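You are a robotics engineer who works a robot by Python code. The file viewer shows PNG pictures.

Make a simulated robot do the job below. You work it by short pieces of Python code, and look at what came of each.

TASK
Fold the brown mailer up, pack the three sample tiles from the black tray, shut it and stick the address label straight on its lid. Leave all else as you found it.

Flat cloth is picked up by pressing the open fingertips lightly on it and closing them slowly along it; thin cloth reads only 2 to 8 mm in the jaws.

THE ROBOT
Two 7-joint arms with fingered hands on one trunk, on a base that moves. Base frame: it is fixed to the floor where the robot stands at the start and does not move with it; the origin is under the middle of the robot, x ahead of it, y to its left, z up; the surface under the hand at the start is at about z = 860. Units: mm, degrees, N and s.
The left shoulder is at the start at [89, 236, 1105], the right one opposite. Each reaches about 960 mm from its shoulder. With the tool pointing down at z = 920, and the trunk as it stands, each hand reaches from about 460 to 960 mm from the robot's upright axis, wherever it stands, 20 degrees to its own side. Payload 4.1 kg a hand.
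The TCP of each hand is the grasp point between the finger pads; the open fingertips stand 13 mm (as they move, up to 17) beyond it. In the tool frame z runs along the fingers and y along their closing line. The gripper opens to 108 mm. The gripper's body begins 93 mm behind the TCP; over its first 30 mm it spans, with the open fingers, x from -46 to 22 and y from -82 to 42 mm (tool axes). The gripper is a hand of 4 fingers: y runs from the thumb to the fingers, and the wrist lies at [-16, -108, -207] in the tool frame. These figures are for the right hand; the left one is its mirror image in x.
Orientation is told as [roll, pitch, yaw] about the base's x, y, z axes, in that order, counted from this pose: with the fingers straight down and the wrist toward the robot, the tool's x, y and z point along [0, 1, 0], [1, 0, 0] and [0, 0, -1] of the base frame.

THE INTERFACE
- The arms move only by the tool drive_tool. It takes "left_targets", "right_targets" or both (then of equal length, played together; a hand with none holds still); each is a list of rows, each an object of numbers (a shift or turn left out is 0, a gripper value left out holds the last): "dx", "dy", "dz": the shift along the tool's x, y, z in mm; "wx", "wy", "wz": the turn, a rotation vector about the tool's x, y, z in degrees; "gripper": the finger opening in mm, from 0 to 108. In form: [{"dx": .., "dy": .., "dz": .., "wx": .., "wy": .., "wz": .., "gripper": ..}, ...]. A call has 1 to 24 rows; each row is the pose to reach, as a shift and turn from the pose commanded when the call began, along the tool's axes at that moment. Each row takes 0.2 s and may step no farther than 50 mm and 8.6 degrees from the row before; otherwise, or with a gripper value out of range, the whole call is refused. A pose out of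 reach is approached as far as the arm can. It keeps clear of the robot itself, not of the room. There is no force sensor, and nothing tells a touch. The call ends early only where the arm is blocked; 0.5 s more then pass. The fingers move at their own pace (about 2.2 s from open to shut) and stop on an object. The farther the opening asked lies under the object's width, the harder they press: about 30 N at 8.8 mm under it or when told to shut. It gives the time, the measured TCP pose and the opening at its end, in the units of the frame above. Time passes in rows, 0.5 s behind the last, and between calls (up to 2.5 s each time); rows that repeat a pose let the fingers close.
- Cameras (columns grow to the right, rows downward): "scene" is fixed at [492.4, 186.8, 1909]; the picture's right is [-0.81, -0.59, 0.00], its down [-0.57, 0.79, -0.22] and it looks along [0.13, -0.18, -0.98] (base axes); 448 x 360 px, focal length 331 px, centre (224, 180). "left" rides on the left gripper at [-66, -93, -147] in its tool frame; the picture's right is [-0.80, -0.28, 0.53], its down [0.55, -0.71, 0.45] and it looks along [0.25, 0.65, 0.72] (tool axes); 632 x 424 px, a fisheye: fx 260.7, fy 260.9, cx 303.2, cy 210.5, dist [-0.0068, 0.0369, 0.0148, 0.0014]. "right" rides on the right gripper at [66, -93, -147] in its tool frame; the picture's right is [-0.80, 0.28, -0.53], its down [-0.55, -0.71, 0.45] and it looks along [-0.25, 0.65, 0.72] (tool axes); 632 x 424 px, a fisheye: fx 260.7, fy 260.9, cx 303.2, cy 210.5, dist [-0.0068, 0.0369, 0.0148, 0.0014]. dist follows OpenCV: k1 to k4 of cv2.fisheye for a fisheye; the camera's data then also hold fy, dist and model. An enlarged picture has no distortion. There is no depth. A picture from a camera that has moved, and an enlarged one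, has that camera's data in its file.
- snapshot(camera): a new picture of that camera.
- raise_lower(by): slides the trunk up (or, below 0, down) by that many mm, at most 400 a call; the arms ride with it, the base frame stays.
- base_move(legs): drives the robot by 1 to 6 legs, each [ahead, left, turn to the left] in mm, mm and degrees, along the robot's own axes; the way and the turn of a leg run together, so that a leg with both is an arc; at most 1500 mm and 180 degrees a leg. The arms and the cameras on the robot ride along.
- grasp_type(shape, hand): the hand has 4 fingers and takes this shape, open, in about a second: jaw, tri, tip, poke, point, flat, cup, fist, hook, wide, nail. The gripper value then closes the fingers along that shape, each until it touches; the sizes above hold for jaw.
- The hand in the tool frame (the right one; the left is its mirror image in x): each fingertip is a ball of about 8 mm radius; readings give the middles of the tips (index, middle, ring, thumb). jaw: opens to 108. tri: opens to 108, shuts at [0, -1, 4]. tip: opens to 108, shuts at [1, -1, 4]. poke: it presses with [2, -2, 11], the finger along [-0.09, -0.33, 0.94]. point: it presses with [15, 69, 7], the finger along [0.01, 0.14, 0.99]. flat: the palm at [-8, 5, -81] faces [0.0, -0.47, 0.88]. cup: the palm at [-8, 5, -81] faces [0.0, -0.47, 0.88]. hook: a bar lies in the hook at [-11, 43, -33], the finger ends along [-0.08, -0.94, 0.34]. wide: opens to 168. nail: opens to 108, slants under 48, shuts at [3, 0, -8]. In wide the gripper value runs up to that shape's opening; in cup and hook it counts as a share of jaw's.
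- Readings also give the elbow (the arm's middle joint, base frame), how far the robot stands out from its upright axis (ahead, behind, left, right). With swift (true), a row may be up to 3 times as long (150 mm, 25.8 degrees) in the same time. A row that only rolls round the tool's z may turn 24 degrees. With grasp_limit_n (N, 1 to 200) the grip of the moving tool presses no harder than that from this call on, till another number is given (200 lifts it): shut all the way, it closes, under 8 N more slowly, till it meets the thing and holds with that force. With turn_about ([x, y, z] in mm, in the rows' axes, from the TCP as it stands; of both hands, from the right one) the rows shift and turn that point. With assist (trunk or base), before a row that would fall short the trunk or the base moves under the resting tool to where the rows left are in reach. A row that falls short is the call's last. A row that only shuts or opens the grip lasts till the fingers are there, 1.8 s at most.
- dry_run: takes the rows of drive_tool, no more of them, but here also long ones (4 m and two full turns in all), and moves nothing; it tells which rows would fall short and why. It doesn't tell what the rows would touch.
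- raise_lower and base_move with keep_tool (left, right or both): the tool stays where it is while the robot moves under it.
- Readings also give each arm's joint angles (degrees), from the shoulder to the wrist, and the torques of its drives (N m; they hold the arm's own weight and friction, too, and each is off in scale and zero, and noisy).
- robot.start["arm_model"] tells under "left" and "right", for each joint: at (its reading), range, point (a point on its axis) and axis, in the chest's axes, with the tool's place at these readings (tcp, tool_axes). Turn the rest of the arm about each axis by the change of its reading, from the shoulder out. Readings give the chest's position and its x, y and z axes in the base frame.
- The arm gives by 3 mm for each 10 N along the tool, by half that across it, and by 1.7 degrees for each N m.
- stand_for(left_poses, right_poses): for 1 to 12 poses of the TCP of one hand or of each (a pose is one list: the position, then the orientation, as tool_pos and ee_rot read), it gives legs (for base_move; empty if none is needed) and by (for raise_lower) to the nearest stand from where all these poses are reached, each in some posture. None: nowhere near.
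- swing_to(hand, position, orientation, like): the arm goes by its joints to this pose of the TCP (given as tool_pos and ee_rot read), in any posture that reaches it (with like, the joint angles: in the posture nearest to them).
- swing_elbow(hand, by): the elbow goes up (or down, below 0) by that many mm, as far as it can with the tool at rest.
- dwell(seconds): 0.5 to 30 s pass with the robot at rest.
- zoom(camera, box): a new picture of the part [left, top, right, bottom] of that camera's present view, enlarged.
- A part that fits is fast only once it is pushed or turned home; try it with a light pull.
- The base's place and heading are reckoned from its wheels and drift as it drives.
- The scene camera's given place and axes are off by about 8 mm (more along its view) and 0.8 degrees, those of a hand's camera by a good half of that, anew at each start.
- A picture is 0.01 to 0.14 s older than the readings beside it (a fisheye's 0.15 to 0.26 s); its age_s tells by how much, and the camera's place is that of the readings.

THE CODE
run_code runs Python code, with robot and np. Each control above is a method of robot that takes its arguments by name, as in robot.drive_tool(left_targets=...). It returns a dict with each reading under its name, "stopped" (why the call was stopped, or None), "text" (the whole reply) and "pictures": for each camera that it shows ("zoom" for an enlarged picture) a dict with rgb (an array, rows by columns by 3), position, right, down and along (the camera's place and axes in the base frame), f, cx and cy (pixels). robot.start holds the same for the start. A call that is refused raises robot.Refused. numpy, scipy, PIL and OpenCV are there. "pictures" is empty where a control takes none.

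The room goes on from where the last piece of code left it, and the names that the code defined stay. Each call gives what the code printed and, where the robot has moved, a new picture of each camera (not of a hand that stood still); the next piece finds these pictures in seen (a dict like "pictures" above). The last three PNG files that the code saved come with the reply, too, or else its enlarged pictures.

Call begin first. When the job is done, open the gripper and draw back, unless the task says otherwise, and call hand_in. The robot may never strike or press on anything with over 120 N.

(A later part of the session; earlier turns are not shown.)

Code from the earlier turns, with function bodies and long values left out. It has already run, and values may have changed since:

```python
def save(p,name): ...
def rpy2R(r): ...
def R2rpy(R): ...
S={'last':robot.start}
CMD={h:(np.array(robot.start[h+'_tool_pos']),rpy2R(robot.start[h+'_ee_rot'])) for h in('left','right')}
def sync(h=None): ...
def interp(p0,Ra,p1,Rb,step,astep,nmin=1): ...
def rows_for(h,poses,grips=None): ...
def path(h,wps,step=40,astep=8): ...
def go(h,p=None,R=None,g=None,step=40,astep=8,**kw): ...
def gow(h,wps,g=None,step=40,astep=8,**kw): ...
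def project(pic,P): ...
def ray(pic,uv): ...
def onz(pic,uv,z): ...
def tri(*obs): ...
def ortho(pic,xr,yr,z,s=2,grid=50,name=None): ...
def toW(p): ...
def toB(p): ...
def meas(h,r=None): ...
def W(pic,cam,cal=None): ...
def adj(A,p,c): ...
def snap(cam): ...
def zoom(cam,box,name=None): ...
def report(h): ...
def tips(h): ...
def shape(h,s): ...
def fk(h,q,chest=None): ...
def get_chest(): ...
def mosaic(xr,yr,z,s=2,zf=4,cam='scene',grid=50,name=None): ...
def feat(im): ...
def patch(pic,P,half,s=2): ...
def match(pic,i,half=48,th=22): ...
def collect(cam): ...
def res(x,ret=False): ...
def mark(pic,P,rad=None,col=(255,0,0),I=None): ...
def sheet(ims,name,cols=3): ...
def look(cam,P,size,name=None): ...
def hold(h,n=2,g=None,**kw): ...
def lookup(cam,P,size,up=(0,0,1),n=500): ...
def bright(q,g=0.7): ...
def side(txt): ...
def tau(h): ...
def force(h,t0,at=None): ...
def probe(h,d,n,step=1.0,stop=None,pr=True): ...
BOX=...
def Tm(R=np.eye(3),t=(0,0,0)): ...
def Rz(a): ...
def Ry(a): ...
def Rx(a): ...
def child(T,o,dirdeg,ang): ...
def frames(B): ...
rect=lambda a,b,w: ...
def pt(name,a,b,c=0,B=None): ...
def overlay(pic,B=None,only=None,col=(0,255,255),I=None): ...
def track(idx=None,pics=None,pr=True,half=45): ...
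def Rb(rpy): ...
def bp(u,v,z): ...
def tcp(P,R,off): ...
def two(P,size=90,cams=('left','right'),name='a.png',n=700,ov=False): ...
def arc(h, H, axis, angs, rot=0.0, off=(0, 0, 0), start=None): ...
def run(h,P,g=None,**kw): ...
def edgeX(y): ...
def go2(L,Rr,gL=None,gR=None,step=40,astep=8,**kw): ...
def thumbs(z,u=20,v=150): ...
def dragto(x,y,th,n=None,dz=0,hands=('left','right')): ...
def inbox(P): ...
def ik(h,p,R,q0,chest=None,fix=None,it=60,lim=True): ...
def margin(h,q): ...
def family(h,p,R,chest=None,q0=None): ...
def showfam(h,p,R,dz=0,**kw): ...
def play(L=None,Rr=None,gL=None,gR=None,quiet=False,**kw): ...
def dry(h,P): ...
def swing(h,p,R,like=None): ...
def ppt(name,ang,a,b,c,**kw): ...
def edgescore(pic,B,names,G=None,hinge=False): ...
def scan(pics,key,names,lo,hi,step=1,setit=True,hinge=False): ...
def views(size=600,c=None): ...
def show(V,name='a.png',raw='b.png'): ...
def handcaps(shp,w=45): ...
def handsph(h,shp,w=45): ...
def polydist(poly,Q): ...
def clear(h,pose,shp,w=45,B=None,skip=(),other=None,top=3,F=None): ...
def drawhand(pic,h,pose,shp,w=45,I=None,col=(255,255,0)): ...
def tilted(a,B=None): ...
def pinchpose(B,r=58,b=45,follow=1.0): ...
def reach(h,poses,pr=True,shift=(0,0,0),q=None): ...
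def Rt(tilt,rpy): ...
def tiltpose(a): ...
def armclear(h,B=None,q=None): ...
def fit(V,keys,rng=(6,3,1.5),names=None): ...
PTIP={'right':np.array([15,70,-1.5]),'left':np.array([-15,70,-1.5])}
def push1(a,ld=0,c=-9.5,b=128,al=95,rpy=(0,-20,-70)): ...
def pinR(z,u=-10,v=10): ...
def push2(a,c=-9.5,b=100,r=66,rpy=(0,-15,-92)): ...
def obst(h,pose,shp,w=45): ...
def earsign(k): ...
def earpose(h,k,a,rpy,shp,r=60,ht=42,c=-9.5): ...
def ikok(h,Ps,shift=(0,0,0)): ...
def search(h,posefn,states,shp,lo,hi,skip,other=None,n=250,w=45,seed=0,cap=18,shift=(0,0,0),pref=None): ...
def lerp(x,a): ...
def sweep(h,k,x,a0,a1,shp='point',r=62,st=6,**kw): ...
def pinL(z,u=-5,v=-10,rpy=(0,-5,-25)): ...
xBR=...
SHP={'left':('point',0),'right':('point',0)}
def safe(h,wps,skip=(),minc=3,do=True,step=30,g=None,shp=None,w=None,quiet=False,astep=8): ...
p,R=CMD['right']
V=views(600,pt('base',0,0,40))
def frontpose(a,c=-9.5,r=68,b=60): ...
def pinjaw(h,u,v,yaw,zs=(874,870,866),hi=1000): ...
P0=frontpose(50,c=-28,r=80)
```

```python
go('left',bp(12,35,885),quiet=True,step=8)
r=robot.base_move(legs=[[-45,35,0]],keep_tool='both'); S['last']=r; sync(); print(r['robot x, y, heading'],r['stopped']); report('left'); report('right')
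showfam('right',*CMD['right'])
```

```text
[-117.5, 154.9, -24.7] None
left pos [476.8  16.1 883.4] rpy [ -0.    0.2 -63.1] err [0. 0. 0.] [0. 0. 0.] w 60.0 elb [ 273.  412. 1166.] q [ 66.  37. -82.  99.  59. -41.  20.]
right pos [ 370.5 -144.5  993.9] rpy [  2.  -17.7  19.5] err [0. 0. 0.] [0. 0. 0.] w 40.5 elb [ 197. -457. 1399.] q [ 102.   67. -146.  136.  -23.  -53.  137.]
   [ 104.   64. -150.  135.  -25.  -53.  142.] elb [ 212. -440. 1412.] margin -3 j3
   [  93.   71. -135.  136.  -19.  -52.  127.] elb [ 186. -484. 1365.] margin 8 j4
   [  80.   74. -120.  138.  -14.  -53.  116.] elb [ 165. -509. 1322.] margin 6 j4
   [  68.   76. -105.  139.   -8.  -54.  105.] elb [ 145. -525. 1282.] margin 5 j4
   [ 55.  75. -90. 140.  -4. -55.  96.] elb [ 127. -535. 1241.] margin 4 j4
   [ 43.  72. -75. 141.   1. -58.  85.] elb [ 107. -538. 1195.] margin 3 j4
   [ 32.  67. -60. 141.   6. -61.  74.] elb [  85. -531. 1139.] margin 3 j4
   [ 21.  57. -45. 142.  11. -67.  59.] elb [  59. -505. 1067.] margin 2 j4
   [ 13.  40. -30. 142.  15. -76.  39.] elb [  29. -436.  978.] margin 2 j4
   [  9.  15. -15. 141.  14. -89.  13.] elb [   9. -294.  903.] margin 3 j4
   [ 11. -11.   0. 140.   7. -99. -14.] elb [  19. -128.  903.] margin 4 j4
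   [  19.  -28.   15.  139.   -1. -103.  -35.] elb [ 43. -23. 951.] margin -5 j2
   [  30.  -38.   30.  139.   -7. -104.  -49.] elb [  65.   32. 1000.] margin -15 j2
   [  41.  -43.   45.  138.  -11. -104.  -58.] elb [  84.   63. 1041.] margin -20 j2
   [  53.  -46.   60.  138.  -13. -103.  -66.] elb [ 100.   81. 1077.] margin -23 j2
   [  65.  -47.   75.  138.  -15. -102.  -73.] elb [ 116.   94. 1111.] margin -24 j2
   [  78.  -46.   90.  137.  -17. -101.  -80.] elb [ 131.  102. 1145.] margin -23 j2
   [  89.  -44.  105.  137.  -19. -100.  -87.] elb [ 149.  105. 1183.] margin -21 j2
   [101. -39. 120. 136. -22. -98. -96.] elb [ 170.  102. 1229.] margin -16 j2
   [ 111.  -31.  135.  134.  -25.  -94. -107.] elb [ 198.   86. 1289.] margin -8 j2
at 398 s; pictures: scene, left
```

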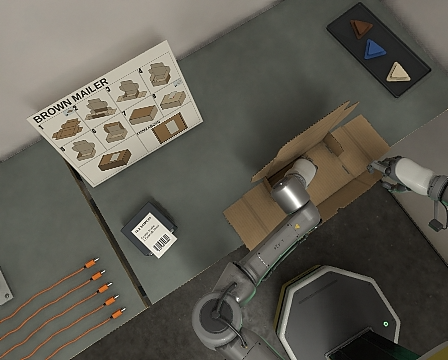

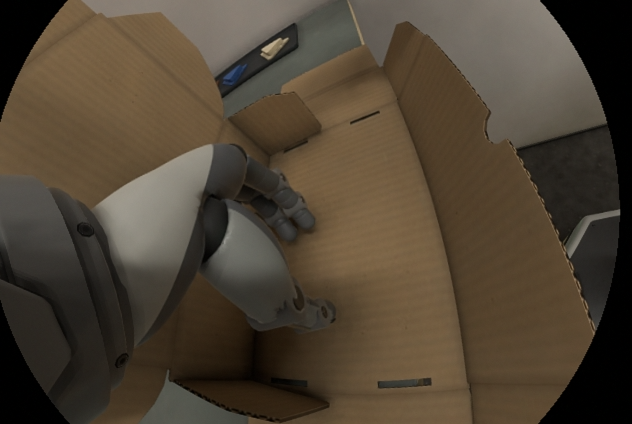

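```python
def safe(h,wps,skip=(),minc=3,do=True,step=30,g=None,shp=None,w=None,quiet=False,astep=8):
    shp=shp or SHP[h][0]; w=SHP[h][1] if w is None else w; oh='left' if h=='right' else 'right'
    Pf=path(h,wps,10,4); F=frames(BOX); other=(CMD[oh],)+SHP[oh]
    cs=[(clear(h,P,shp,w,F=F,skip=skip,other=other,top=1)[0],i) for i,P in enumerate(Pf)]; c=min(cs[1:] or cs); o=min(obst(h,P,shp,w) for P in Pf)
    P=path(h,wps,step,astep); mm,ey=ikok(h,P)
    print('path',h,'clear',c,'of',len(Pf),'block %.0f'%o,'ik margin %.0f elbow %.0f'%(mm,ey))
    if c[0][0]<minc or o<10: raise RuntimeError('not clear')
    if h=='right' and ey>575: raise RuntimeError('elbow')
    if mm<1:
        idx=np.unique(np.linspace(0,len(P)-1,min(len(P),24)).round().astype(int))
        if not dry(h,[P[i] for i in idx]): raise RuntimeError('reach')
    if do: return run(h,P,g,quiet=quiet)
go('right',CMD['right'][0]+[0,0,-30],quiet=True)
S['last']=robot.swing_elbow(hand='right',by=-260); report('right')
V=views(600,pt('base',0,0,40)); BOX['front']=50; fit(V,['front','x','y','th'],rng=(3,1.5))
t0L=pinjaw('left',12,35,-70,hi=890,zs=(872,867))
P0=frontpose(50,c=-24,r=74)
safe('right',[(P0[0]+[0,-20,62],P0[1]),P0,frontpose(50,c=-16)])
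run('right',[frontpose(a) for a in np.arange(50,111,5)])
BOX['front']=110; V=views(600,pt('base',0,0,40)); fit(V,['front','x','y','th'],rng=(6,3,1.5)); show(V,raw=None)
```

```text
right pos [ 371.5 -144.2  966.7] rpy [  2.1 -17.6  19.6] err [1.1 0.3 2.8] [0.1 0.1 0.1] w 40.5 elb [  68. -525. 1111.] q [ 26.  64. -58. 139.   3. -60.  71.]
{'front': 48.9, 'x': 470.5, 'y': -18.6, 'th': 6.6}
path left clear ((14.9, 'back', 'ring0'), 1) of 2 block 262 ik margin 45 elbow 411
872 [-0.9  0.3  7.2] 867 [-0.9  1.  16.1] 
left pos [480.6  16.1 874.9] rpy [  0.1  -0.2 -63.6] err [ 2.2 -1.4  7.9] [-0.1 -0.2 -0.2] w 60.3 elb [ 274.  408. 1163.] q [ 65.  36. -82.  98.  59. -40.  18.]
path right clear ((4.8, 'front', 'thumb2'), 12) of 13 block 463 ik margin 4 elbow 506
right pos [367.2 -84.  907.7] rpy [ -0.3 -19.9  16.9] err [-1.7  0.5  2.1] [-0.3  0.   0.2] w 40.5 elb [  82. -462. 1026.] q [ 24.  48. -65. 131. -12. -68.  72.]
right pos [437.4 -75.7 926.8] rpy [-0.  -4.8 16.4] err [-0.7  0.9  3.6] [-0.1  0.2 -0.2] w 41.2 elb [ 176. -431. 1077.] q [ 42.  46. -62. 123.  20. -75.  65.]
{'front': 110.0, 'x': 470.5, 'y': -16.8, 'th': 6.7}
at 411 s; pictures: scene, right, left, a.png
```

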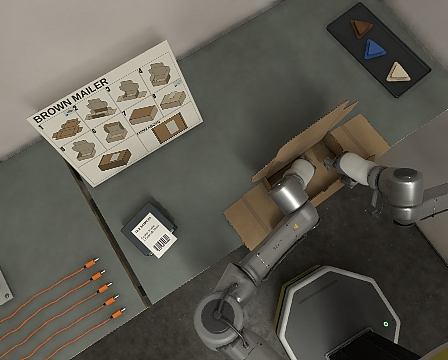

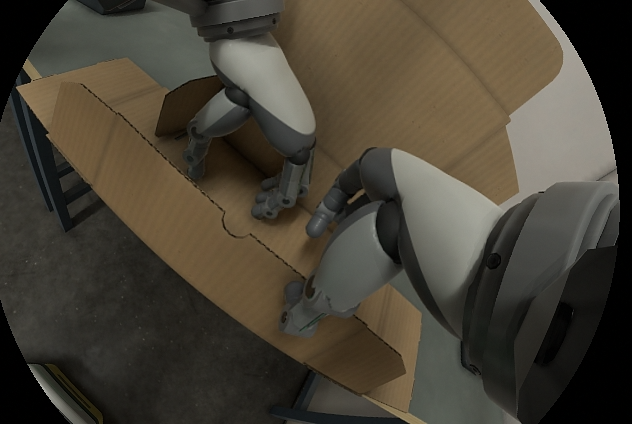

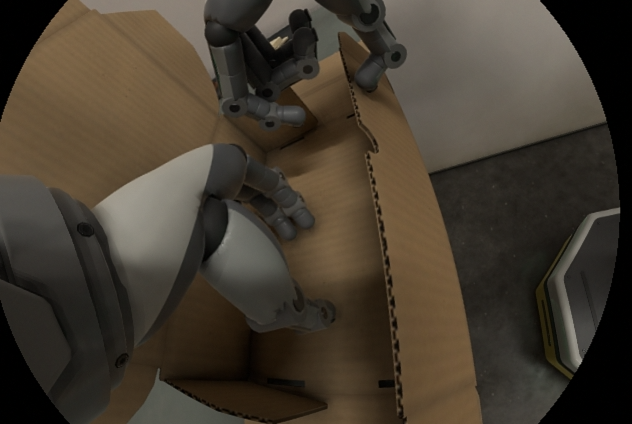

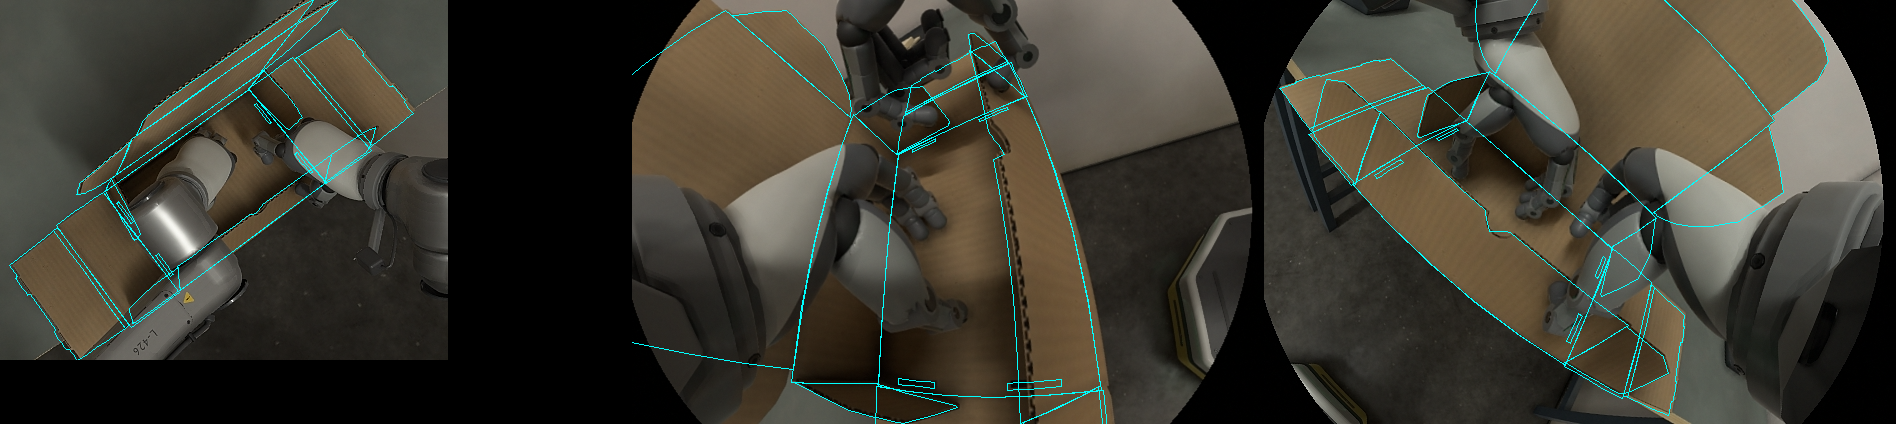

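```python
run('right',[frontpose(a) for a in (115,120,125,129,131,131,131)])
BOX['front']=128; V=views(600,pt('base',0,0,40)); fit(V,['front'],rng=(6,3,1.5))
run('right',[frontpose(a) for a in np.arange(126,72,-5)])
BOX['front']=91; V=views(600,pt('base',0,0,40)); fit(V,['front','x','y','th'],rng=(6,3,1.5)); show(V,raw=None)
```

```text
right pos [459.2 -71.8 914.5] rpy [ 0.  -0.4 16.5] err [-1.4  0.6  3.4] [ 0.1 -0.4 -0.2] w 40.2 elb [ 194. -414. 1086.] q [ 45.  44. -62. 117.  27. -74.  62.]
{'front': 128.8}
right pos [399.6 -79.6 925.8] rpy [  0.2 -13.6  16.5] err [ 0.4 -0.2  1.7] [ 0.2 -0.  -0.2] w 41.1 elb [ 128. -450. 1048.] q [ 33.  48. -63. 130.   4. -73.  69.]
{'front': 90.2, 'x': 472.0, 'y': -19.0, 'th': 7.3}
at 417 s; pictures: scene, right, a.png
```

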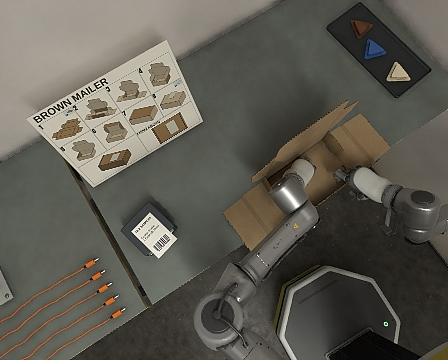

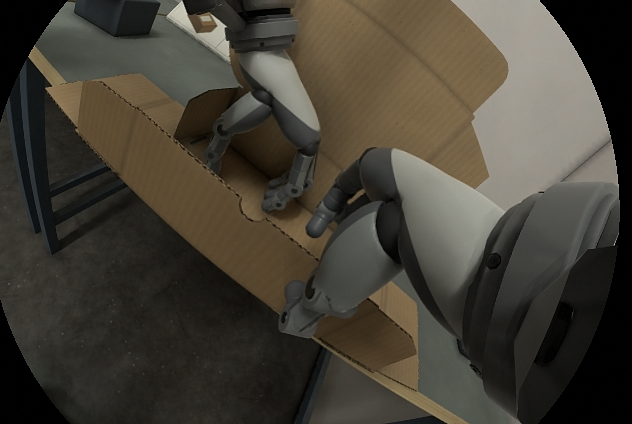

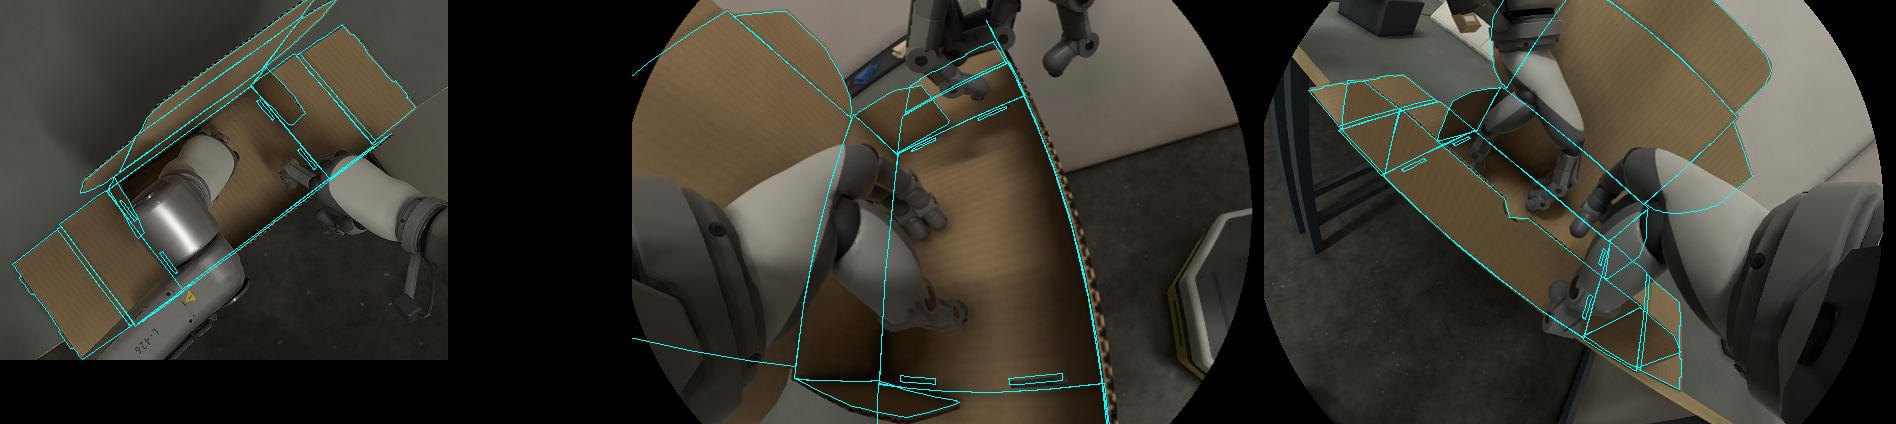

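```python
p,R=CMD['right']; safe('right',[(p+[0,0,35],R),(p+[10,-110,50],Rb([0,-10,30]))])
shape('right','point'); SHP['right']=('point',0)
angs=[-20,0,15,30,50,75,100,124]
sk=[('eFR','index2'),('eFR','index1')]
xFR=search('right',lambda x,i:earpose('right','eFR',angs[i],lerp(x,angs[i]),'point',r=60,ht=46),[{'eFR':max(a,0)} for a in angs],'point',[-20,-20,10,-20,-20,50],[25,15,60,25,15,100],sk,other=(CMD['left'],)+SHP['left'],n=300,pref=lambda x:np.abs(x[:3]-x[3:]).sum()*0.02)
Ps=[earpose('right','eFR',a,lerp(xFR,a),'point',r=60,ht=46) for a in angs]
for a,P in zip(angs,Ps): print(a,clear('right',P,'point',0,BOX|{'eFR':max(a,0)},other=(CMD['left'],)+SHP['left'],top=3,skip=sk))
reach('right',Ps)
```

```text
path right clear ((18.2, 'front', 'thumb2'), 1) of 16 block 452 ik margin 10 elbow 549
right pos [ 409.7 -188.9  976.7] rpy [ -0.1 -10.   37.4] err [0.6 0.4 2.6] [-0.1 -0.1  0.1] w 41.1 elb [  85. -548. 1203.] q [ 39.  75. -59. 131.  37. -40.  45.]
right point [[14.9, 71.8, -1.8], [-10.9, -9.0, -53.2], [-27.2, -10.3, -61.8], [11.1, 35.7, -28.6]] 0.1
point score 16.2 [ 12. -20.  32.  17. -20.  50.] (16.7, 'eBR', 'index1') (np.float64(24.484835255043947), np.float64(576.7694445500325))
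-20 [(34.3, 'eFR', 'index0'), (44.6, 'sideR', 'index2'), (51.4, 'front', 'index2')]
0 [(17.4, 'eFR', 'index0'), (37.4, 'sideR', 'index2'), (42.8, 'spR', 'index2')]
15 [(20.1, 'eFR', 'index0'), (36.7, 'sideR', 'index2'), (40.5, 'table', 'index2')]
30 [(22.3, 'eFR', 'index0'), (36.6, 'sideR', 'index2'), (40.1, 'inR', 'middle1')]
50 [(24.2, 'eFR', 'index0'), (35.0, 'inR', 'middle1'), (36.5, 'sideR', 'index2')]
75 [(24.3, 'eFR', 'index0'), (25.6, 'eBR', 'index2'), (34.4, 'inR', 'middle1')]
100 [(16.7, 'eBR', 'index1'), (21.8, 'eFR', 'index0'), (33.9, 'sideR', 'middle1')]
124 [(17.0, 'eFR', 'index0'), (24.0, 'front', 'thumb1'), (27.6, 'eBR', 'middle0')]
    right ok [ 20.  82. -63. 120.  34.   1.  38.] margin 24 j4 elb [   3. -577. 1199.]
    right ok [ 26.  82. -69. 116.  36.   3.  38.] margin 28 j4 elb [  23. -573. 1206.]
    right ok [ 38.  82. -82. 113.  37.   8.  40.] margin 31 j4 elb [  55. -566. 1224.]
    right ok [ 47.  80. -92. 108.  36.  13.  43.] margin 36 j4 elb [  83. -556. 1235.]
    right ok [  56.   77. -100.  103.   34.   18.   47.] margin 41 j4 elb [ 115. -542. 1242.]
    right ok [  62.   72. -106.   99.   31.   22.   52.] margin 41 j3 elb [ 147. -523. 1245.]
    right ok [  65.   69. -110.   96.   29.   25.   54.] margin 37 j3 elb [ 169. -507. 1245.]
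    right ok [  67.   66. -112.   95.   28.   27.   56.] margin 35 j3 elb [ 183. -495. 1246.]
at 421 s; pictures: scene, right
```

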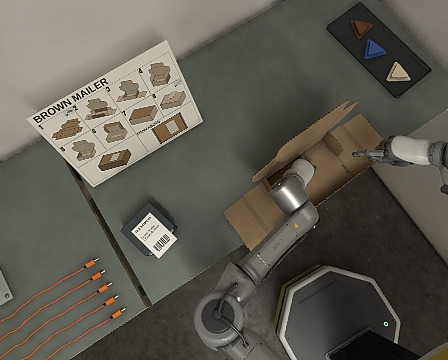

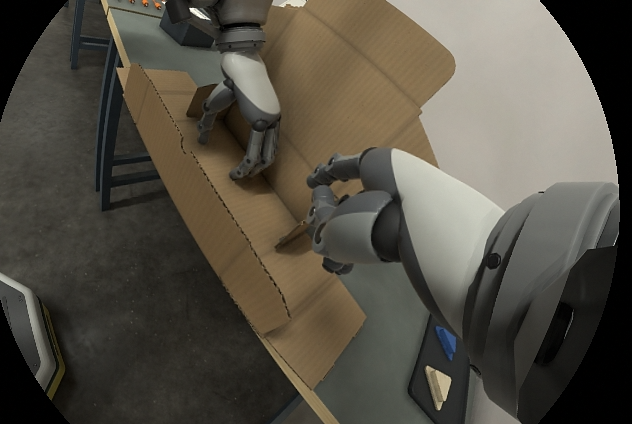

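```python
S['last']=robot.swing_elbow(hand='right',by=-130); report('right')
xFR=search('right',lambda x,i:earpose('right','eFR',angs[i],lerp(x,angs[i]),'point',r=60,ht=46),[{'eFR':max(a,0)} for a in angs],'point',[-5,-10,10,-5,-10,40],[20,10,35,20,10,70],sk,other=(CMD['left'],)+SHP['left'],n=200,pref=lambda x:np.abs(x[:3]-x[3:]).sum()*0.02)
Ps=[earpose('right','eFR',a,lerp(xFR,a),'point',r=60,ht=46) for a in angs]
for a,P in zip(angs,Ps): print(a,clear('right',P,'point',0,BOX|{'eFR':max(a,0)},other=(CMD['left'],)+SHP['left'],top=3,skip=sk))
reach('right',Ps)
```

```text
right pos [ 408.6 -188.4  976.8] rpy [  0.1 -10.1  37.3] err [-0.6  1.   2.7] [ 0.1 -0.   0. ] w 103.7 elb [  59. -512. 1074.] q [ 20.  57. -29. 132.  46. -61.  23.]
point score 15.3 [ -5. -10.  23.  20. -10.  46.] (16.3, 'eBR', 'index1') (np.float64(9.137382201144703), np.float64(534.2545417440217))
-20 [(36.1, 'eFR', 'index0'), (44.6, 'sideR', 'index2'), (51.4, 'front', 'index2')]
0 [(18.3, 'eFR', 'index0'), (37.4, 'sideR', 'index2'), (42.8, 'spR', 'index2')]
15 [(18.3, 'eFR', 'index0'), (36.7, 'sideR', 'index2'), (40.5, 'table', 'index2')]
30 [(18.4, 'eFR', 'index0'), (36.6, 'sideR', 'index2'), (40.1, 'table', 'index2')]
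50 [(18.4, 'eFR', 'index0'), (36.5, 'sideR', 'index2'), (40.0, 'table', 'index2')]
75 [(18.2, 'eFR', 'index0'), (25.6, 'eBR', 'index2'), (36.5, 'sideR', 'index2')]
100 [(16.3, 'eBR', 'index1'), (17.7, 'eFR', 'index0'), (36.4, 'base', 'index2')]
124 [(16.3, 'eFR', 'index0'), (20.3, 'front', 'thumb1'), (27.4, 'eBR', 'index1')]
    right ok [ -2.  58. -26. 135.  25. -53.  26.] margin 9 j4 elb [ -68. -521. 1048.]
    right ok [  1.  58. -27. 132.  27. -52.  25.] margin 12 j4 elb [ -51. -521. 1050.]
    right ok [  4.  60. -28. 128.  36. -48.  21.] margin 16 j4 elb [ -31. -530. 1067.]
    right ok [  9.  62. -30. 125.  45. -45.  17.] margin 19 j4 elb [  -9. -534. 1081.]
    right ok [ 16.  63. -34. 120.  58. -42.   9.] margin 24 j4 elb [  22. -534. 1097.]
    right ok [ 23.  63. -38. 114.  73. -41.  -0.] margin 30 j4 elb [  59. -527. 1109.]
    right ok [ 29.  61. -40. 109.  85. -43. -10.] margin 35 j4 elb [  87. -515. 1111.]
    right ok [ 32.  58. -41. 105.  95. -48. -17.] margin 39 j4 elb [ 106. -502. 1107.]
at 422 s; pictures: scene, right
```

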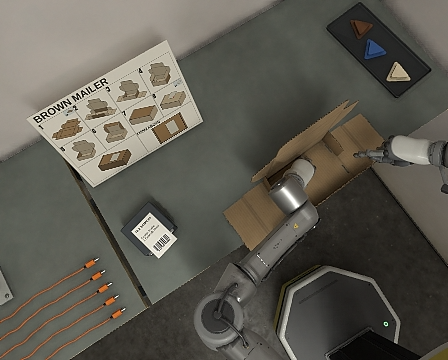

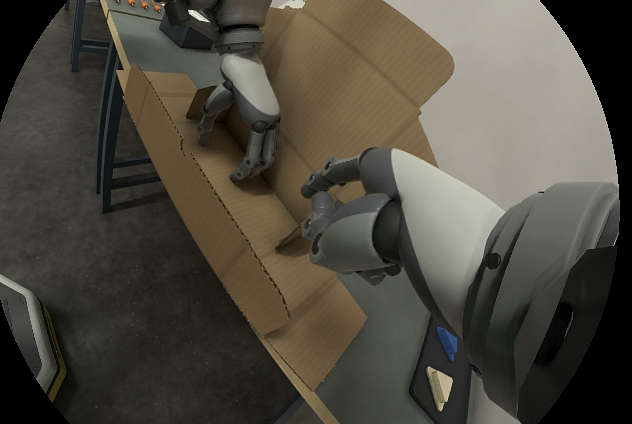

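```python
def sweep(h,k,x,a0,a1,shp='point',r=60,ht=46,st=6,**kw):
    A=np.arange(a0,a1+1e-6*np.sign(a1-a0),st*np.sign(a1-a0)); A=np.r_[A,a1]
    return run(h,[earpose(h,k,a,lerp(x,a),shp,r=r,ht=ht) for a in A],**kw)
R=Ps[0][1]; tp=lambda u,v,z,R=R,h='right':(tcp(bp(u,v,z),R,PTIP[h]),R)
safe('right',[tp(-20,-215,975),tp(-55,-228,945),tp(-108,-222,918),Ps[0]],minc=5)
sweep('right','eFR',xFR,-15,122); hold('right',2,quiet=True)
BOX['eFR']=120; V=views(600,pt('base',0,0,40)); fit(V,['front','eFR'],rng=(8,4,2))
sweep('right','eFR',xFR,115,62)
BOX['eFR']=85; V=views(600,pt('base',0,0,40)); fit(V,['front','eFR','x','y','th'],rng=(10,4,2)); show(V,raw=None)
```

```text
path right clear ((16.1, 'eFR', 'index2'), 18) of 26 block 535 ik margin 9 elbow 540
right pos [ 331.2 -255.2  899. ] rpy [-5.  -9.9 29.9] err [-0.9  0.2  2.7] [-0.   0.1  0.1] w 103.7 elb [ -75. -518. 1043.] q [ -3.  56. -25. 136.  25. -55.  24.]
right pos [ 428.3 -183.5  893.2] rpy [ 18.3 -10.1  51.7] err [ 0.2 -0.7  3.2] [-0.  -0.2 -0.1] w 103.7 elb [  95. -501. 1091.] q [ 28.  57. -35. 107.  91. -51. -15.]
{'front': 89.8, 'eFR': 121.8}
right pos [ 415.4 -237.8  894.4] rpy [  6.8 -10.   41. ] err [-1.9 -0.1  1.1] [-0.1 -0.1 -0. ] w 0.0 elb [  33. -532. 1097.] q [ 18.  62. -33. 118.  64. -43.   4.]
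{'front': 90.2, 'eFR': 79.3, 'x': 471.0, 'y': -19.0, 'th': 7.1}
at 434 s; pictures: scene, right, a.png
```

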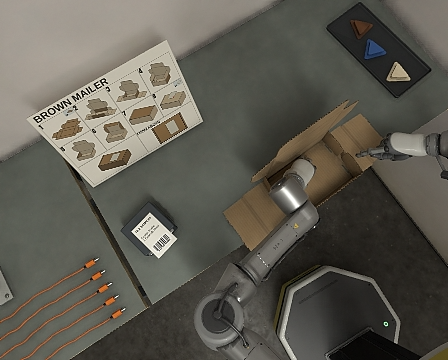

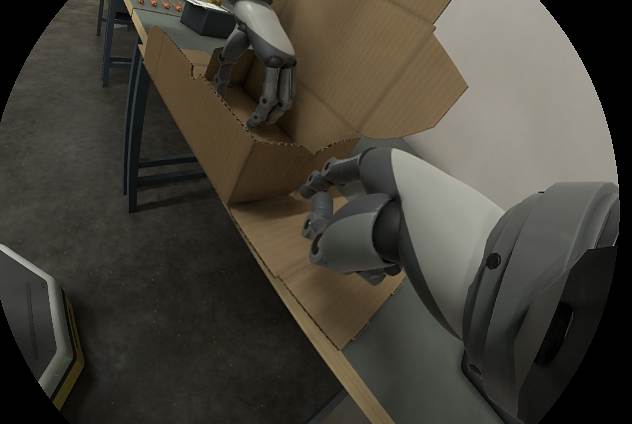

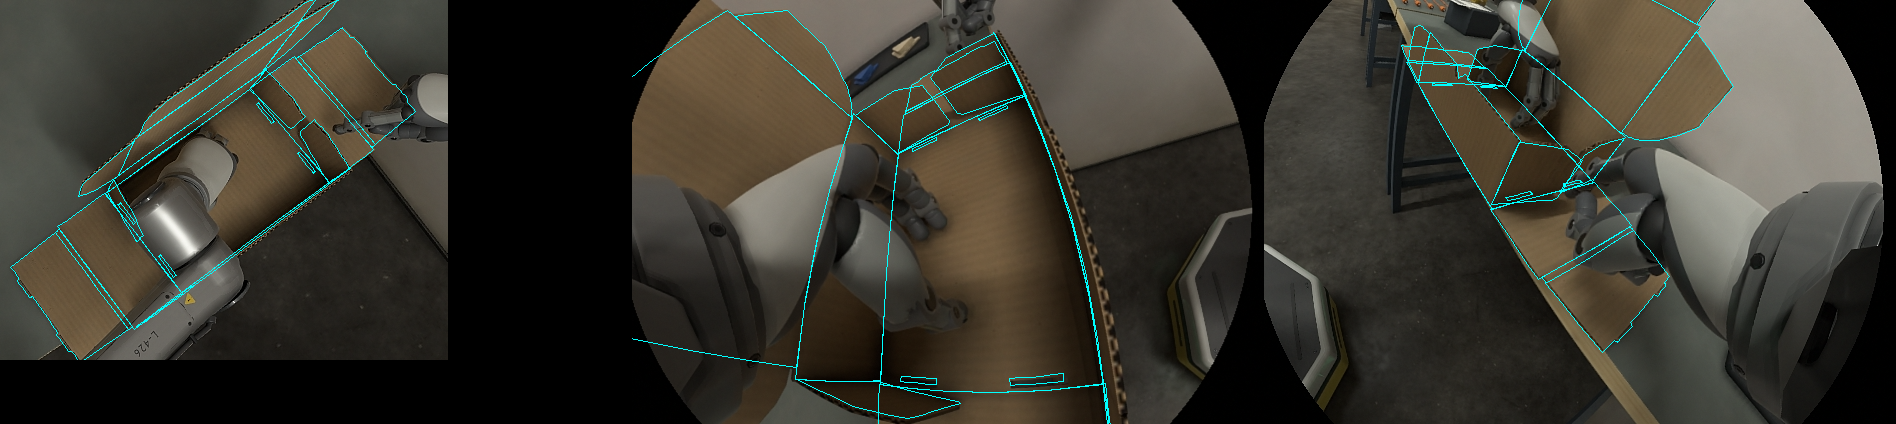

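```python
p,R=CMD['right']; safe('right',[(p+[0,-20,20],R),(bp(-30,-215,1000),Rb([0,0,50]))],quiet=True)
p,R=CMD['left']; safe('left',[(p+[0,0,20],R),(p+[-5,0,110],R),(bp(-40,230,1000),Rb([0,-5,-45]))],skip=[('base',''),('table','')],quiet=True)
shape('right','jaw'); shape('left','point'); hold('right',2,60,quiet=True); SHP['right']=('jaw',60); SHP['left']=('point',0)
V=views(600,pt('base',0,0,40)); fit(V,['front','back','x','y','th'],rng=(3,1.5))
t0R=pinjaw('right',8,-30,65,hi=985,zs=(873,868))
sk=[('eFL','index2'),('eFL','index1')]
xFL=np.array([0,-10,-30,-20,-10,-50])
Ps=[earpose('left','eFL',a,lerp(xFL,a),'point',r=60,ht=46) for a in angs]
for a,P in zip(angs,Ps): print(a,clear('left',P,'point',0,BOX|{'eFL':max(a,0)},other=(CMD['right'],)+SHP['right'],top=3,skip=sk))
reach('left',Ps)
```

```text
path right clear ((30.9, 'eFR', 'index2'), 1) of 14 block 559 ik margin 26 elbow 540
path left clear ((15.3, 'back', 'ring0'), 1) of 33 block 197 ik margin 11 elbow 588
right jaw [[9.6, 56.5, 4.9], [-10.1, 52.2, 3.7], [-28.5, 50.2, 2.3], [-6.3, -56.2, 2.9]] 100.7
left point [[-15.2, 72.5, -2.2], [11.3, -8.3, -58.4], [27.2, -11.9, -61.6], [-10.8, 36.5, -28.5]] 0.0
{'front': 90.6, 'back': 90.1, 'x': 471.0, 'y': -18.6, 'th': 7.1}
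path right clear ((16.2, 'back', 'ring0'), 27) of 29 block 382 ik margin 32 elbow 503
873 [1.9 1.1 1.6] 868 [ 0.4 -0.7 11.4] 
right pos [482.3 -45.4 875.1] rpy [ 0.  -0.1 72.1] err [-0.4  2.   7.1] [ 0.1 -0.  -0. ] w 60.1 elb [ 210. -388. 1082.] q [ 46.  39. -52.  99.  70. -59. -16.]
-20 [(34.4, 'eFL', 'index0'), (44.6, 'sideL', 'index2'), (51.4, 'front', 'index2')]
0 [(17.4, 'eFL', 'index0'), (37.4, 'sideL', 'index2'), (42.8, 'spL', 'index2')]
15 [(18.1, 'eFL', 'index0'), (36.6, 'sideL', 'index2'), (41.2, 'spL', 'index2')]
30 [(18.7, 'eFL', 'index0'), (36.5, 'sideL', 'index2'), (41.0, 'table', 'index2')]
50 [(19.3, 'eFL', 'index0'), (36.3, 'sideL', 'index2'), (39.8, 'table', 'index2')]
75 [(19.5, 'eFL', 'index0'), (24.9, 'eBL', 'index2'), (36.1, 'sideL', 'index2')]
100 [(15.9, 'eBL', 'index1'), (18.8, 'eFL', 'index0'), (36.0, 'base', 'index2')]
124 [(17.2, 'eFL', 'index0'), (24.1, 'eBL', 'middle0'), (24.6, 'front', 'thumb1')]
    left ok [ 26.  59. -74. 141.  -6. -68.  73.] margin 3 j4 elb [  64.  578. 1080.]
    left ok [ 28.  61. -73. 139.  -3. -64.  73.] margin 5 j4 elb [  69.  583. 1092.]
    left ok [ 29.  63. -71. 137.   1. -56.  72.] margin 7 j4 elb [  71.  591. 1109.]
    left ok [ 31.  65. -71. 133.   6. -49.  70.] margin 11 j4 elb [  78.  594. 1121.]
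    left ok [ 35.  65. -71. 129.  13. -41.  67.] margin 15 j4 elb [  93.  591. 1133.]
    left ok [ 40.  64. -74. 124.  21. -33.  63.] margin 20 j4 elb [ 117.  582. 1144.]
    left ok [ 46.  62. -78. 120.  30. -26.  58.] margin 24 j4 elb [ 143.  569. 1155.]
    left ok [ 51.  60. -83. 118.  37. -21.  54.] margin 26 j4 elb [ 166.  556. 1167.]
at 449 s; pictures: scene, right, left, 796_zoom.png
```

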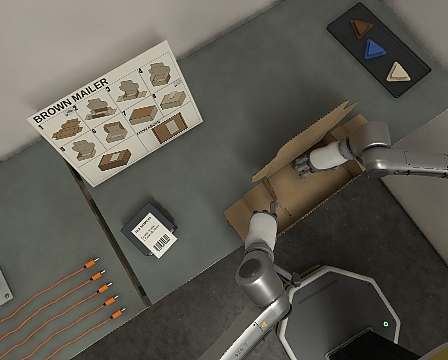

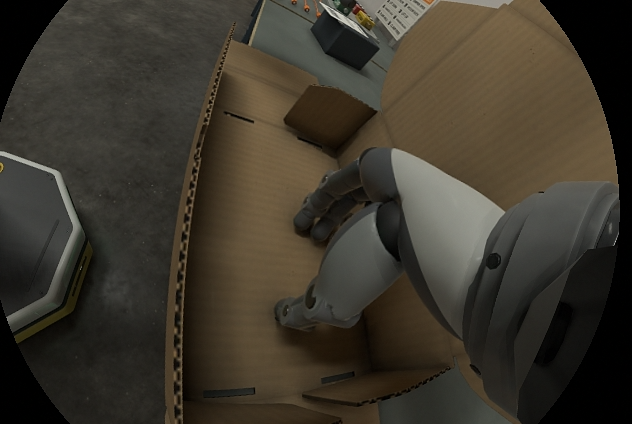

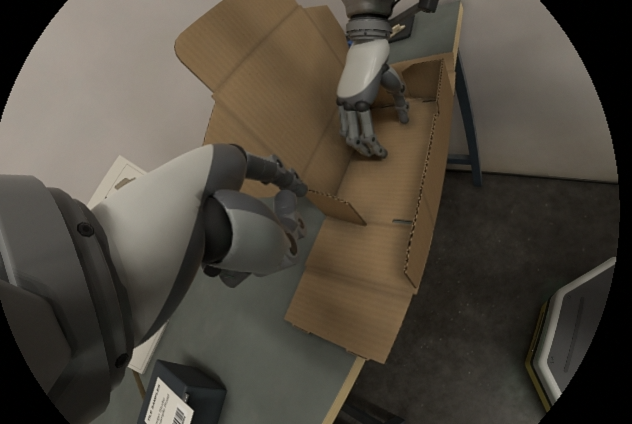

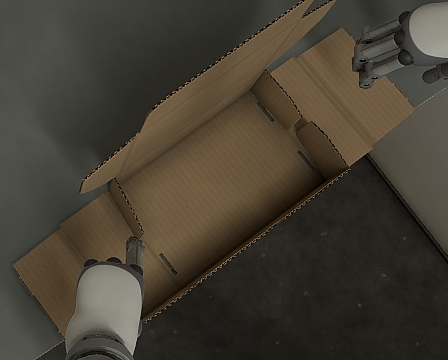

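```python
xFL=np.array([-5,-8,-45,-20,-10,-55])
Ps=[earpose('left','eFL',a,lerp(xFL,a),'point',r=60,ht=46) for a in angs]
cl=[clear('left',P,'point',0,BOX|{'eFL':max(a,0)},other=(CMD['right'],)+SHP['right'],top=1,skip=sk)[0] for a,P in zip(angs,Ps)]; print(cl); assert min(cl)[0]>6
R=Ps[0][1]; tp=lambda u,v,z,R=R,h='left':(tcp(bp(u,v,z),R,PTIP[h]),R)
safe('left',[tp(-20,220,975),tp(-55,230,940),tp(-108,222,915),Ps[0]],minc=5)
sweep('left','eFL',xFL,-15,123); hold('left',2,quiet=True)
sweep('left','eFL',xFL,115,62)
BOX['eFL']=83; V=views(600,pt('base',0,0,40)); fit(V,['front','eFL','x','y','th'],rng=(10,4,2)); show(V,raw=None)
```

```text
[(29.1, 'eFL', 'index0'), (14.0, 'eFL', 'index0'), (15.5, 'eFL', 'index0'), (17.0, 'eFL', 'index0'), (18.8, 'eFL', 'index0'), (20.2, 'eFL', 'index0'), (14.7, 'eBL', 'index1'), (18.4, 'eFL', 'index0')]
path left clear ((16.5, 'eFL', 'index2'), 15) of 24 block 153 ik margin 6 elbow 630
left pos [295.5 194.6 899.4] rpy [ -4.8  -8.2 -38. ] err [ 1.5 -2.   3.1] [ 0.  -0.3 -0.1] w 0.0 elb [  55.  607. 1129.] q [ 27.  68. -68. 138.  14. -45.  57.]
left pos [399.3 133.3 891. ] rpy [-19.2  -9.8 -47.2] err [ 1.9 -1.8  1.4] [0.1 0.1 0.1] w 0.4 elb [ 174.  552. 1181.] q [ 54.  61. -82. 116.  56. -20.  34.]
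left pos [381.2 191.5 894.1] rpy [-12.3  -9.  -42.9] err [ 3.  -1.2  1.6] [-0.1  0.1 -0.3] w 0.4 elb [ 116.  590. 1169.] q [ 43.  67. -74. 123.  40. -27.  43.]
{'front': 89.2, 'eFL': 85.4, 'x': 471.0, 'y': -19.1, 'th': 7.1}
at 461 s; pictures: scene, left, a.png
```

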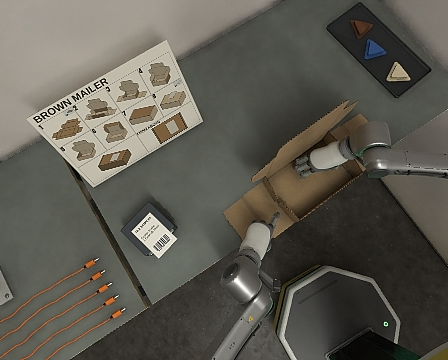

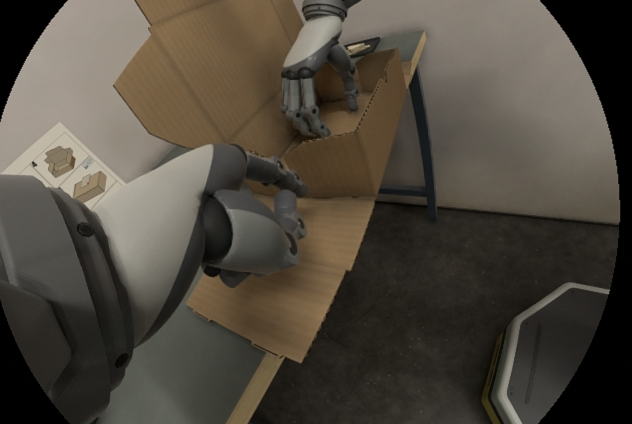

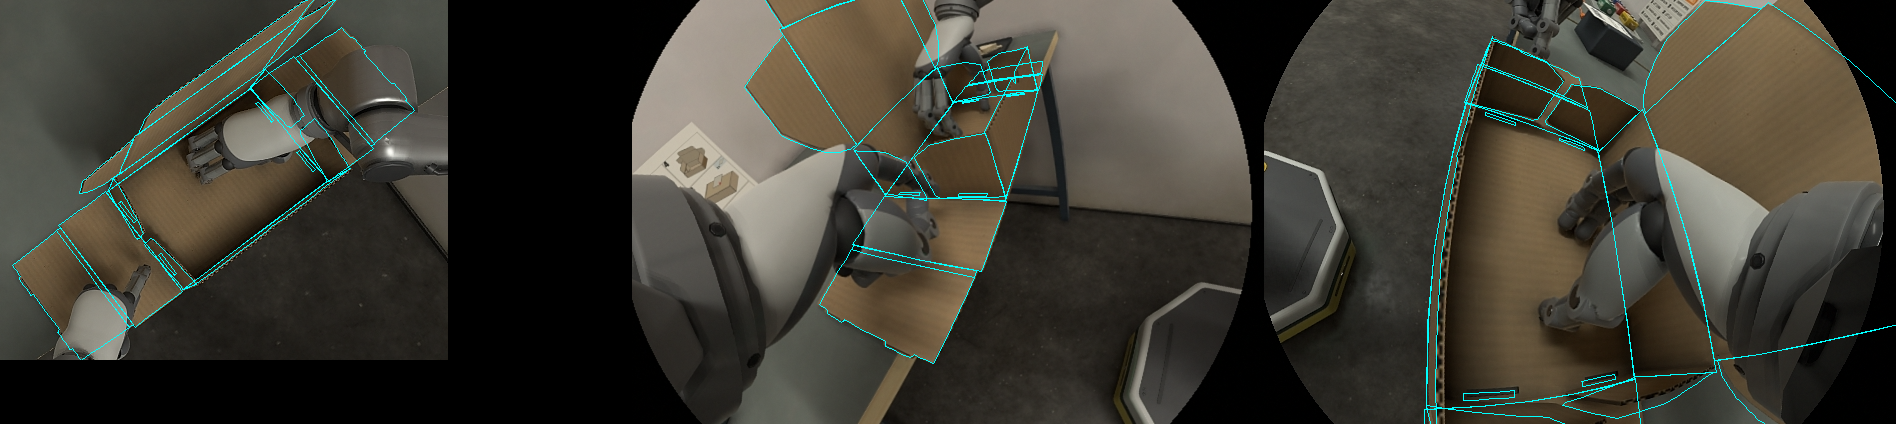

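```python
p,R=CMD['left']; safe('left',[(p+[0,30,15],R),(bp(-60,290,950),Rb([0,-15,-70]))],quiet=True)
shape('left','nail'); hold('left',3,45,quiet=True); SHP['left']=('nail',45)
go('right',bp(8,-30,890),step=8,quiet=True)
t0R=pinjaw('right',5,-58,68,hi=892,zs=(873,868))
thL=np.array([1.5,-31,-9]); thR=np.array([-1.5,-31,-9])
def sideB(k,a,phi): return BOX|{'side'+k:a,'sp'+k:phi/2,'in'+k:phi/2}
def hookpose(h,k,a,phi,u=-62,r=65,c=-9.5,yaw=85):
    s=1 if k=='L' else -1
    R=Rb([0,np.interp(a+phi,[0,110,190],[-28,0,14]),-s*yaw]); return tcp(pt('in'+k,r,-s*u,c,sideB(k,a,phi)),R,thL if h=='left' else thR),R
print(inbox(pt('inL',65,62,0)))
ST=[(0,0),(20,17),(36,31),(60,31),(92,31),(92,60),(92,100)]
Ps=[hookpose('left','L',0,0,r=100,c=-13),hookpose('left','L',0,0,c=-13)]+[hookpose('left','L',*s) for s in ST[1:]]
for P,s in zip(Ps,[(0,0)]+ST): print(s,clear('left',P,'nail',45,sideB('L',*s),other=(CMD['right'],)+SHP['right'],top=3,skip=[('inL','thumb2')]),round(obst('left',P,'nail')))
reach('left',Ps)
```

```text
path left clear ((38.3, 'eFL', 'index2'), 1) of 10 block 146 ik margin 17 elbow 613
left nail [[0.1, 61.9, 3.6], [10.6, -4.0, -51.9], [27.6, -8.1, -61.2], [7.1, -56.9, 3.3]] 106.4
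path right clear ((19.4, 'back', 'ring0'), 1) of 4 block 392 ik margin 45 elbow 406
873 [0.6 0.8 2.1] 868 [ 0.1 -0.4  9.3] 
right pos [483.5 -74.9 875.8] rpy [-0.3 -0.1 75.2] err [0.3 1.2 7.8] [ 0.  -0.3  0.1] w 60.0 elb [ 202. -405. 1088.] q [ 46.  42. -51.  98.  75. -60. -23.]
[-62.  276.  862.5]
(0, 0) [(5.5, 'inL', 'index2'), (11.2, 'table', 'thumb2'), (36.6, 'spL', 'index1')] 83
(0, 0) [(4.5, 'inL', 'thumb1'), (9.0, 'spL', 'index2'), (9.4, 'table', 'thumb2')] 84
(20, 17) [(9.9, 'inL', 'thumb1'), (40.7, 'spL', 'index2'), (44.1, 'sideL', 'index2')] 131
(36, 31) [(15.3, 'inL', 'thumb1'), (50.8, 'eFL', 'index2'), (54.3, 'front', 'index1')] 190
(60, 31) [(14.5, 'inL', 'middle1'), (56.2, 'spL', 'thumb2'), (59.8, 'eFL', 'index2')] 248
(92, 31) [(13.8, 'inL', 'middle1'), (52.8, 'spL', 'thumb1'), (58.3, 'front', 'index2')] 320
(92, 60) [(13.9, 'inL', 'thumb1'), (34.6, 'front', 'index2'), (43.5, 'spL', 'thumb1')] 341
(92, 100) [(2.3, 'inL', 'thumb1'), (8.5, 'front', 'thumb1'), (16.0, 'other palm', 'ring0')] 351
    left ok [  78.   63. -135.  103.   54.   40.    8.] margin 12 j3 elb [ 206.  542. 1282.]
    left ok [  77.   61. -132.  105.   57.   36.    6.] margin 15 j3 elb [ 215.  532. 1275.]
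    left ok [  91.   65. -134.  117.   59.   21.   11.] margin 13 j3 elb [ 210.  528. 1351.]
    left ok [ 100.   62. -133.  122.   63.    9.   16.] margin 14 j3 elb [ 221.  501. 1394.]
    left ok [ 106.   56. -129.  122.   70.   -1.   20.] margin 18 j3 elb [ 243.  456. 1422.]
    left ok [ 106.   44. -120.  117.   79.  -13.   22.] margin 27 j4 elb [ 279.  382. 1418.]
    left ok [ 107.   36. -120.  112.   83.  -16.   22.] margin 27 j3 elb [ 294.  334. 1411.]
    left ok [ 105.   28. -121.  105.   87.  -20.   20.] margin 26 j3 elb [ 307.  285. 1385.]
at 471 s; pictures: scene, right, left
```

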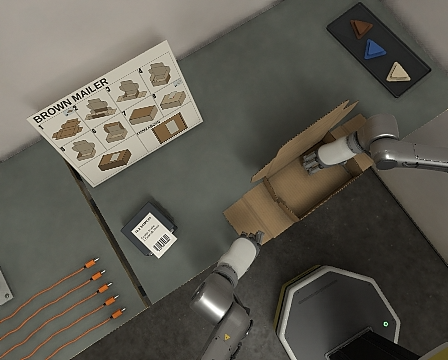

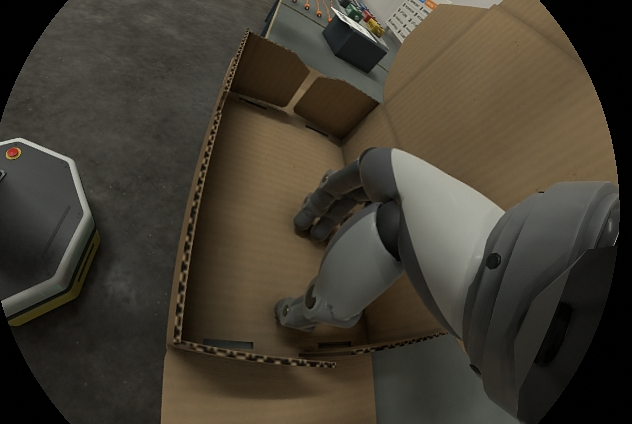

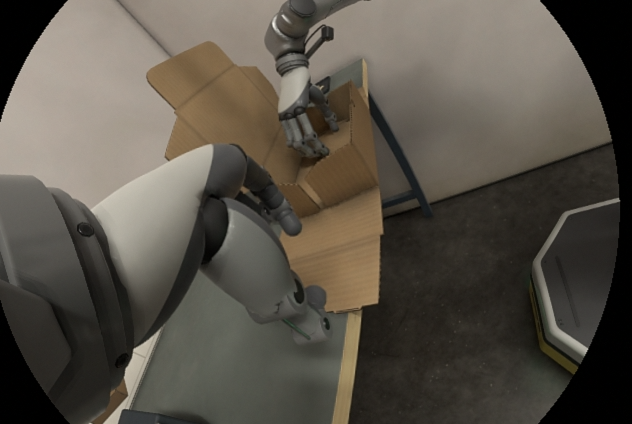

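```python
report('left'); showfam('left',*CMD['left'])
```

```text
left pos [376.7 260.1 951.6] rpy [  0.  -15.  -62.9] err [ 1.1 -1.1  1.6] [ 0.  0. -0.] w 44.9 elb [ 108.  610. 1308.] q [  69.   82. -100.  127.   65.   -5.    6.]
   [  99.   73. -135.  126.  102.   12.  -21.] elb [ 167.  555. 1394.] margin 12 j3
   [  90.   77. -120.  126.  118.    2.  -37.] elb [ 148.  577. 1368.] margin 18 j4
   [  72.   82. -105.  126.   63.   -3.    9.] elb [ 114.  608. 1313.] margin 18 j4
   [ 62.  82. -90. 127.  77. -10.  -4.] elb [ 100.  616. 1289.] margin 17 j4
   [ 51.  81. -75. 127.  80. -17.  -9.] elb [  86.  623. 1259.] margin 17 j4
   [ 40.  78. -60. 127.  82. -24. -12.] elb [  71.  626. 1223.] margin 17 j4
   [ 29.  74. -45. 126.  81. -33. -15.] elb [  54.  623. 1177.] margin 18 j4
   [ 20.  65. -30. 126.  80. -45. -17.] elb [  36.  607. 1115.] margin 18 j4
   [ 13.  51. -15. 125.  76. -63. -21.] elb [  22.  561. 1034.] margin 19 j4
   [ 12.  31.   0. 125.  70. -85. -28.] elb [ 25. 465. 951.] margin 19 j4
   [  16.    9.   15.  124.   59. -108.  -37.] elb [ 56. 335. 913.] margin 7 j6
   [  25.   -7.   30.  123.   44. -124.  -51.] elb [101. 226. 931.] margin -9 j6
   [  37.  -17.   45.  121.   27. -133.  -67.] elb [143. 157. 975.] margin -18 j6
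   [  49.  -22.   60.  118.   10. -136.  -84.] elb [ 177.  117. 1023.] margin -21 j6
   [  60.  -24.   75.  115.   -6. -135.  -99.] elb [ 206.   95. 1071.] margin -20 j6
   [  72.  -23.   90.  112.  -19. -132. -112.] elb [ 231.   85. 1121.] margin -17 j6
   [  82.  -21.  105.  110.  -32. -126. -125.] elb [ 254.   85. 1173.] margin -11 j6
   [  92.  -15.  120.  107.  -44. -119. -135.] elb [ 275.   96. 1230.] margin -4 j6
   [ 100.   -7.  135.  105.  -55. -108. -145.] elb [ 292.  124. 1292.] margin 7 j6
at 471 s; pictures: none, as the robot has not moved
```

```python
S['last']=robot.swing_elbow(hand='left',by=-190); report('left'); reach('left',Ps)
safe('left',[(Ps[0][0]+[0,0,60],Ps[0][1]),Ps[0]],step=20)
go('left',*Ps[1],step=8)
print(inbox(tips('left')))
two(tips('left')[3],size=130,ov=True,cams=('left','scene'))
```

```text
left pos [376.4 259.5 950.1] rpy [ -0.1 -15.1 -62.9] err [ 0.8 -1.7  0.1] [-0.1  0.  -0. ] w 45.0 elb [  34.  608. 1119.] q [ 20.  66. -30. 127.  80. -45. -17.]
    left ok [ 18.  55. -30. 104. 113. -50. -66.] margin 40 j4 elb [  41.  572. 1058.]
    left ok [ 20.  53. -33. 106. 108. -46. -62.] margin 38 j4 elb [  55.  561. 1052.]
    left ok [ 30.  60. -40. 118.  96. -45. -38.] margin 26 j4 elb [  92.  581. 1111.]
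    left ok [ 41.  59. -46. 122.  85. -50. -20.] margin 22 j4 elb [ 138.  565. 1139.]
    left ok [ 50.  53. -51. 123.  78. -58.  -7.] margin 21 j4 elb [ 192.  524. 1150.]
    left ok [ 60.  41. -58. 116.  72. -66.   3.] margin 28 j4 elb [ 252.  444. 1153.]
    left ok [ 62.  35. -62. 111.  70. -69.   5.] margin 33 j4 elb [ 269.  406. 1150.]
    left ok [ 63.  29. -67. 105.  67. -71.   5.] margin 39 j4 elb [ 277.  370. 1138.]
path left clear ((5.5, 'inL', 'index2'), 10) of 11 block 83 ik margin 22 elbow 606
left pos [377.5 249.3 856.7] rpy [ -0.2 -28.1 -78.1] err [ 1.4 -1.3  0.6] [-0.1  0.2 -0.3] w 45.0 elb [  36.  565. 1048.] q [ 17.  54. -26. 105. 110. -52. -65.]
left pos [382.1 215.1 858.2] rpy [ -0.2 -28.1 -78.1] err [ 1.6 -0.7  2.1] [-0.1  0.2 -0.3] w 45.0 elb [  50.  552. 1040.] q [ 18.  51. -30. 107. 106. -49. -60.]
[[-57.1 220.8 878.8]
 [-52.5 271.9 901.2]
 [-34.9 280.7 906.9]
 [-59.6 276.5 851.9]]
at 477 s; pictures: scene, left, a.png
```

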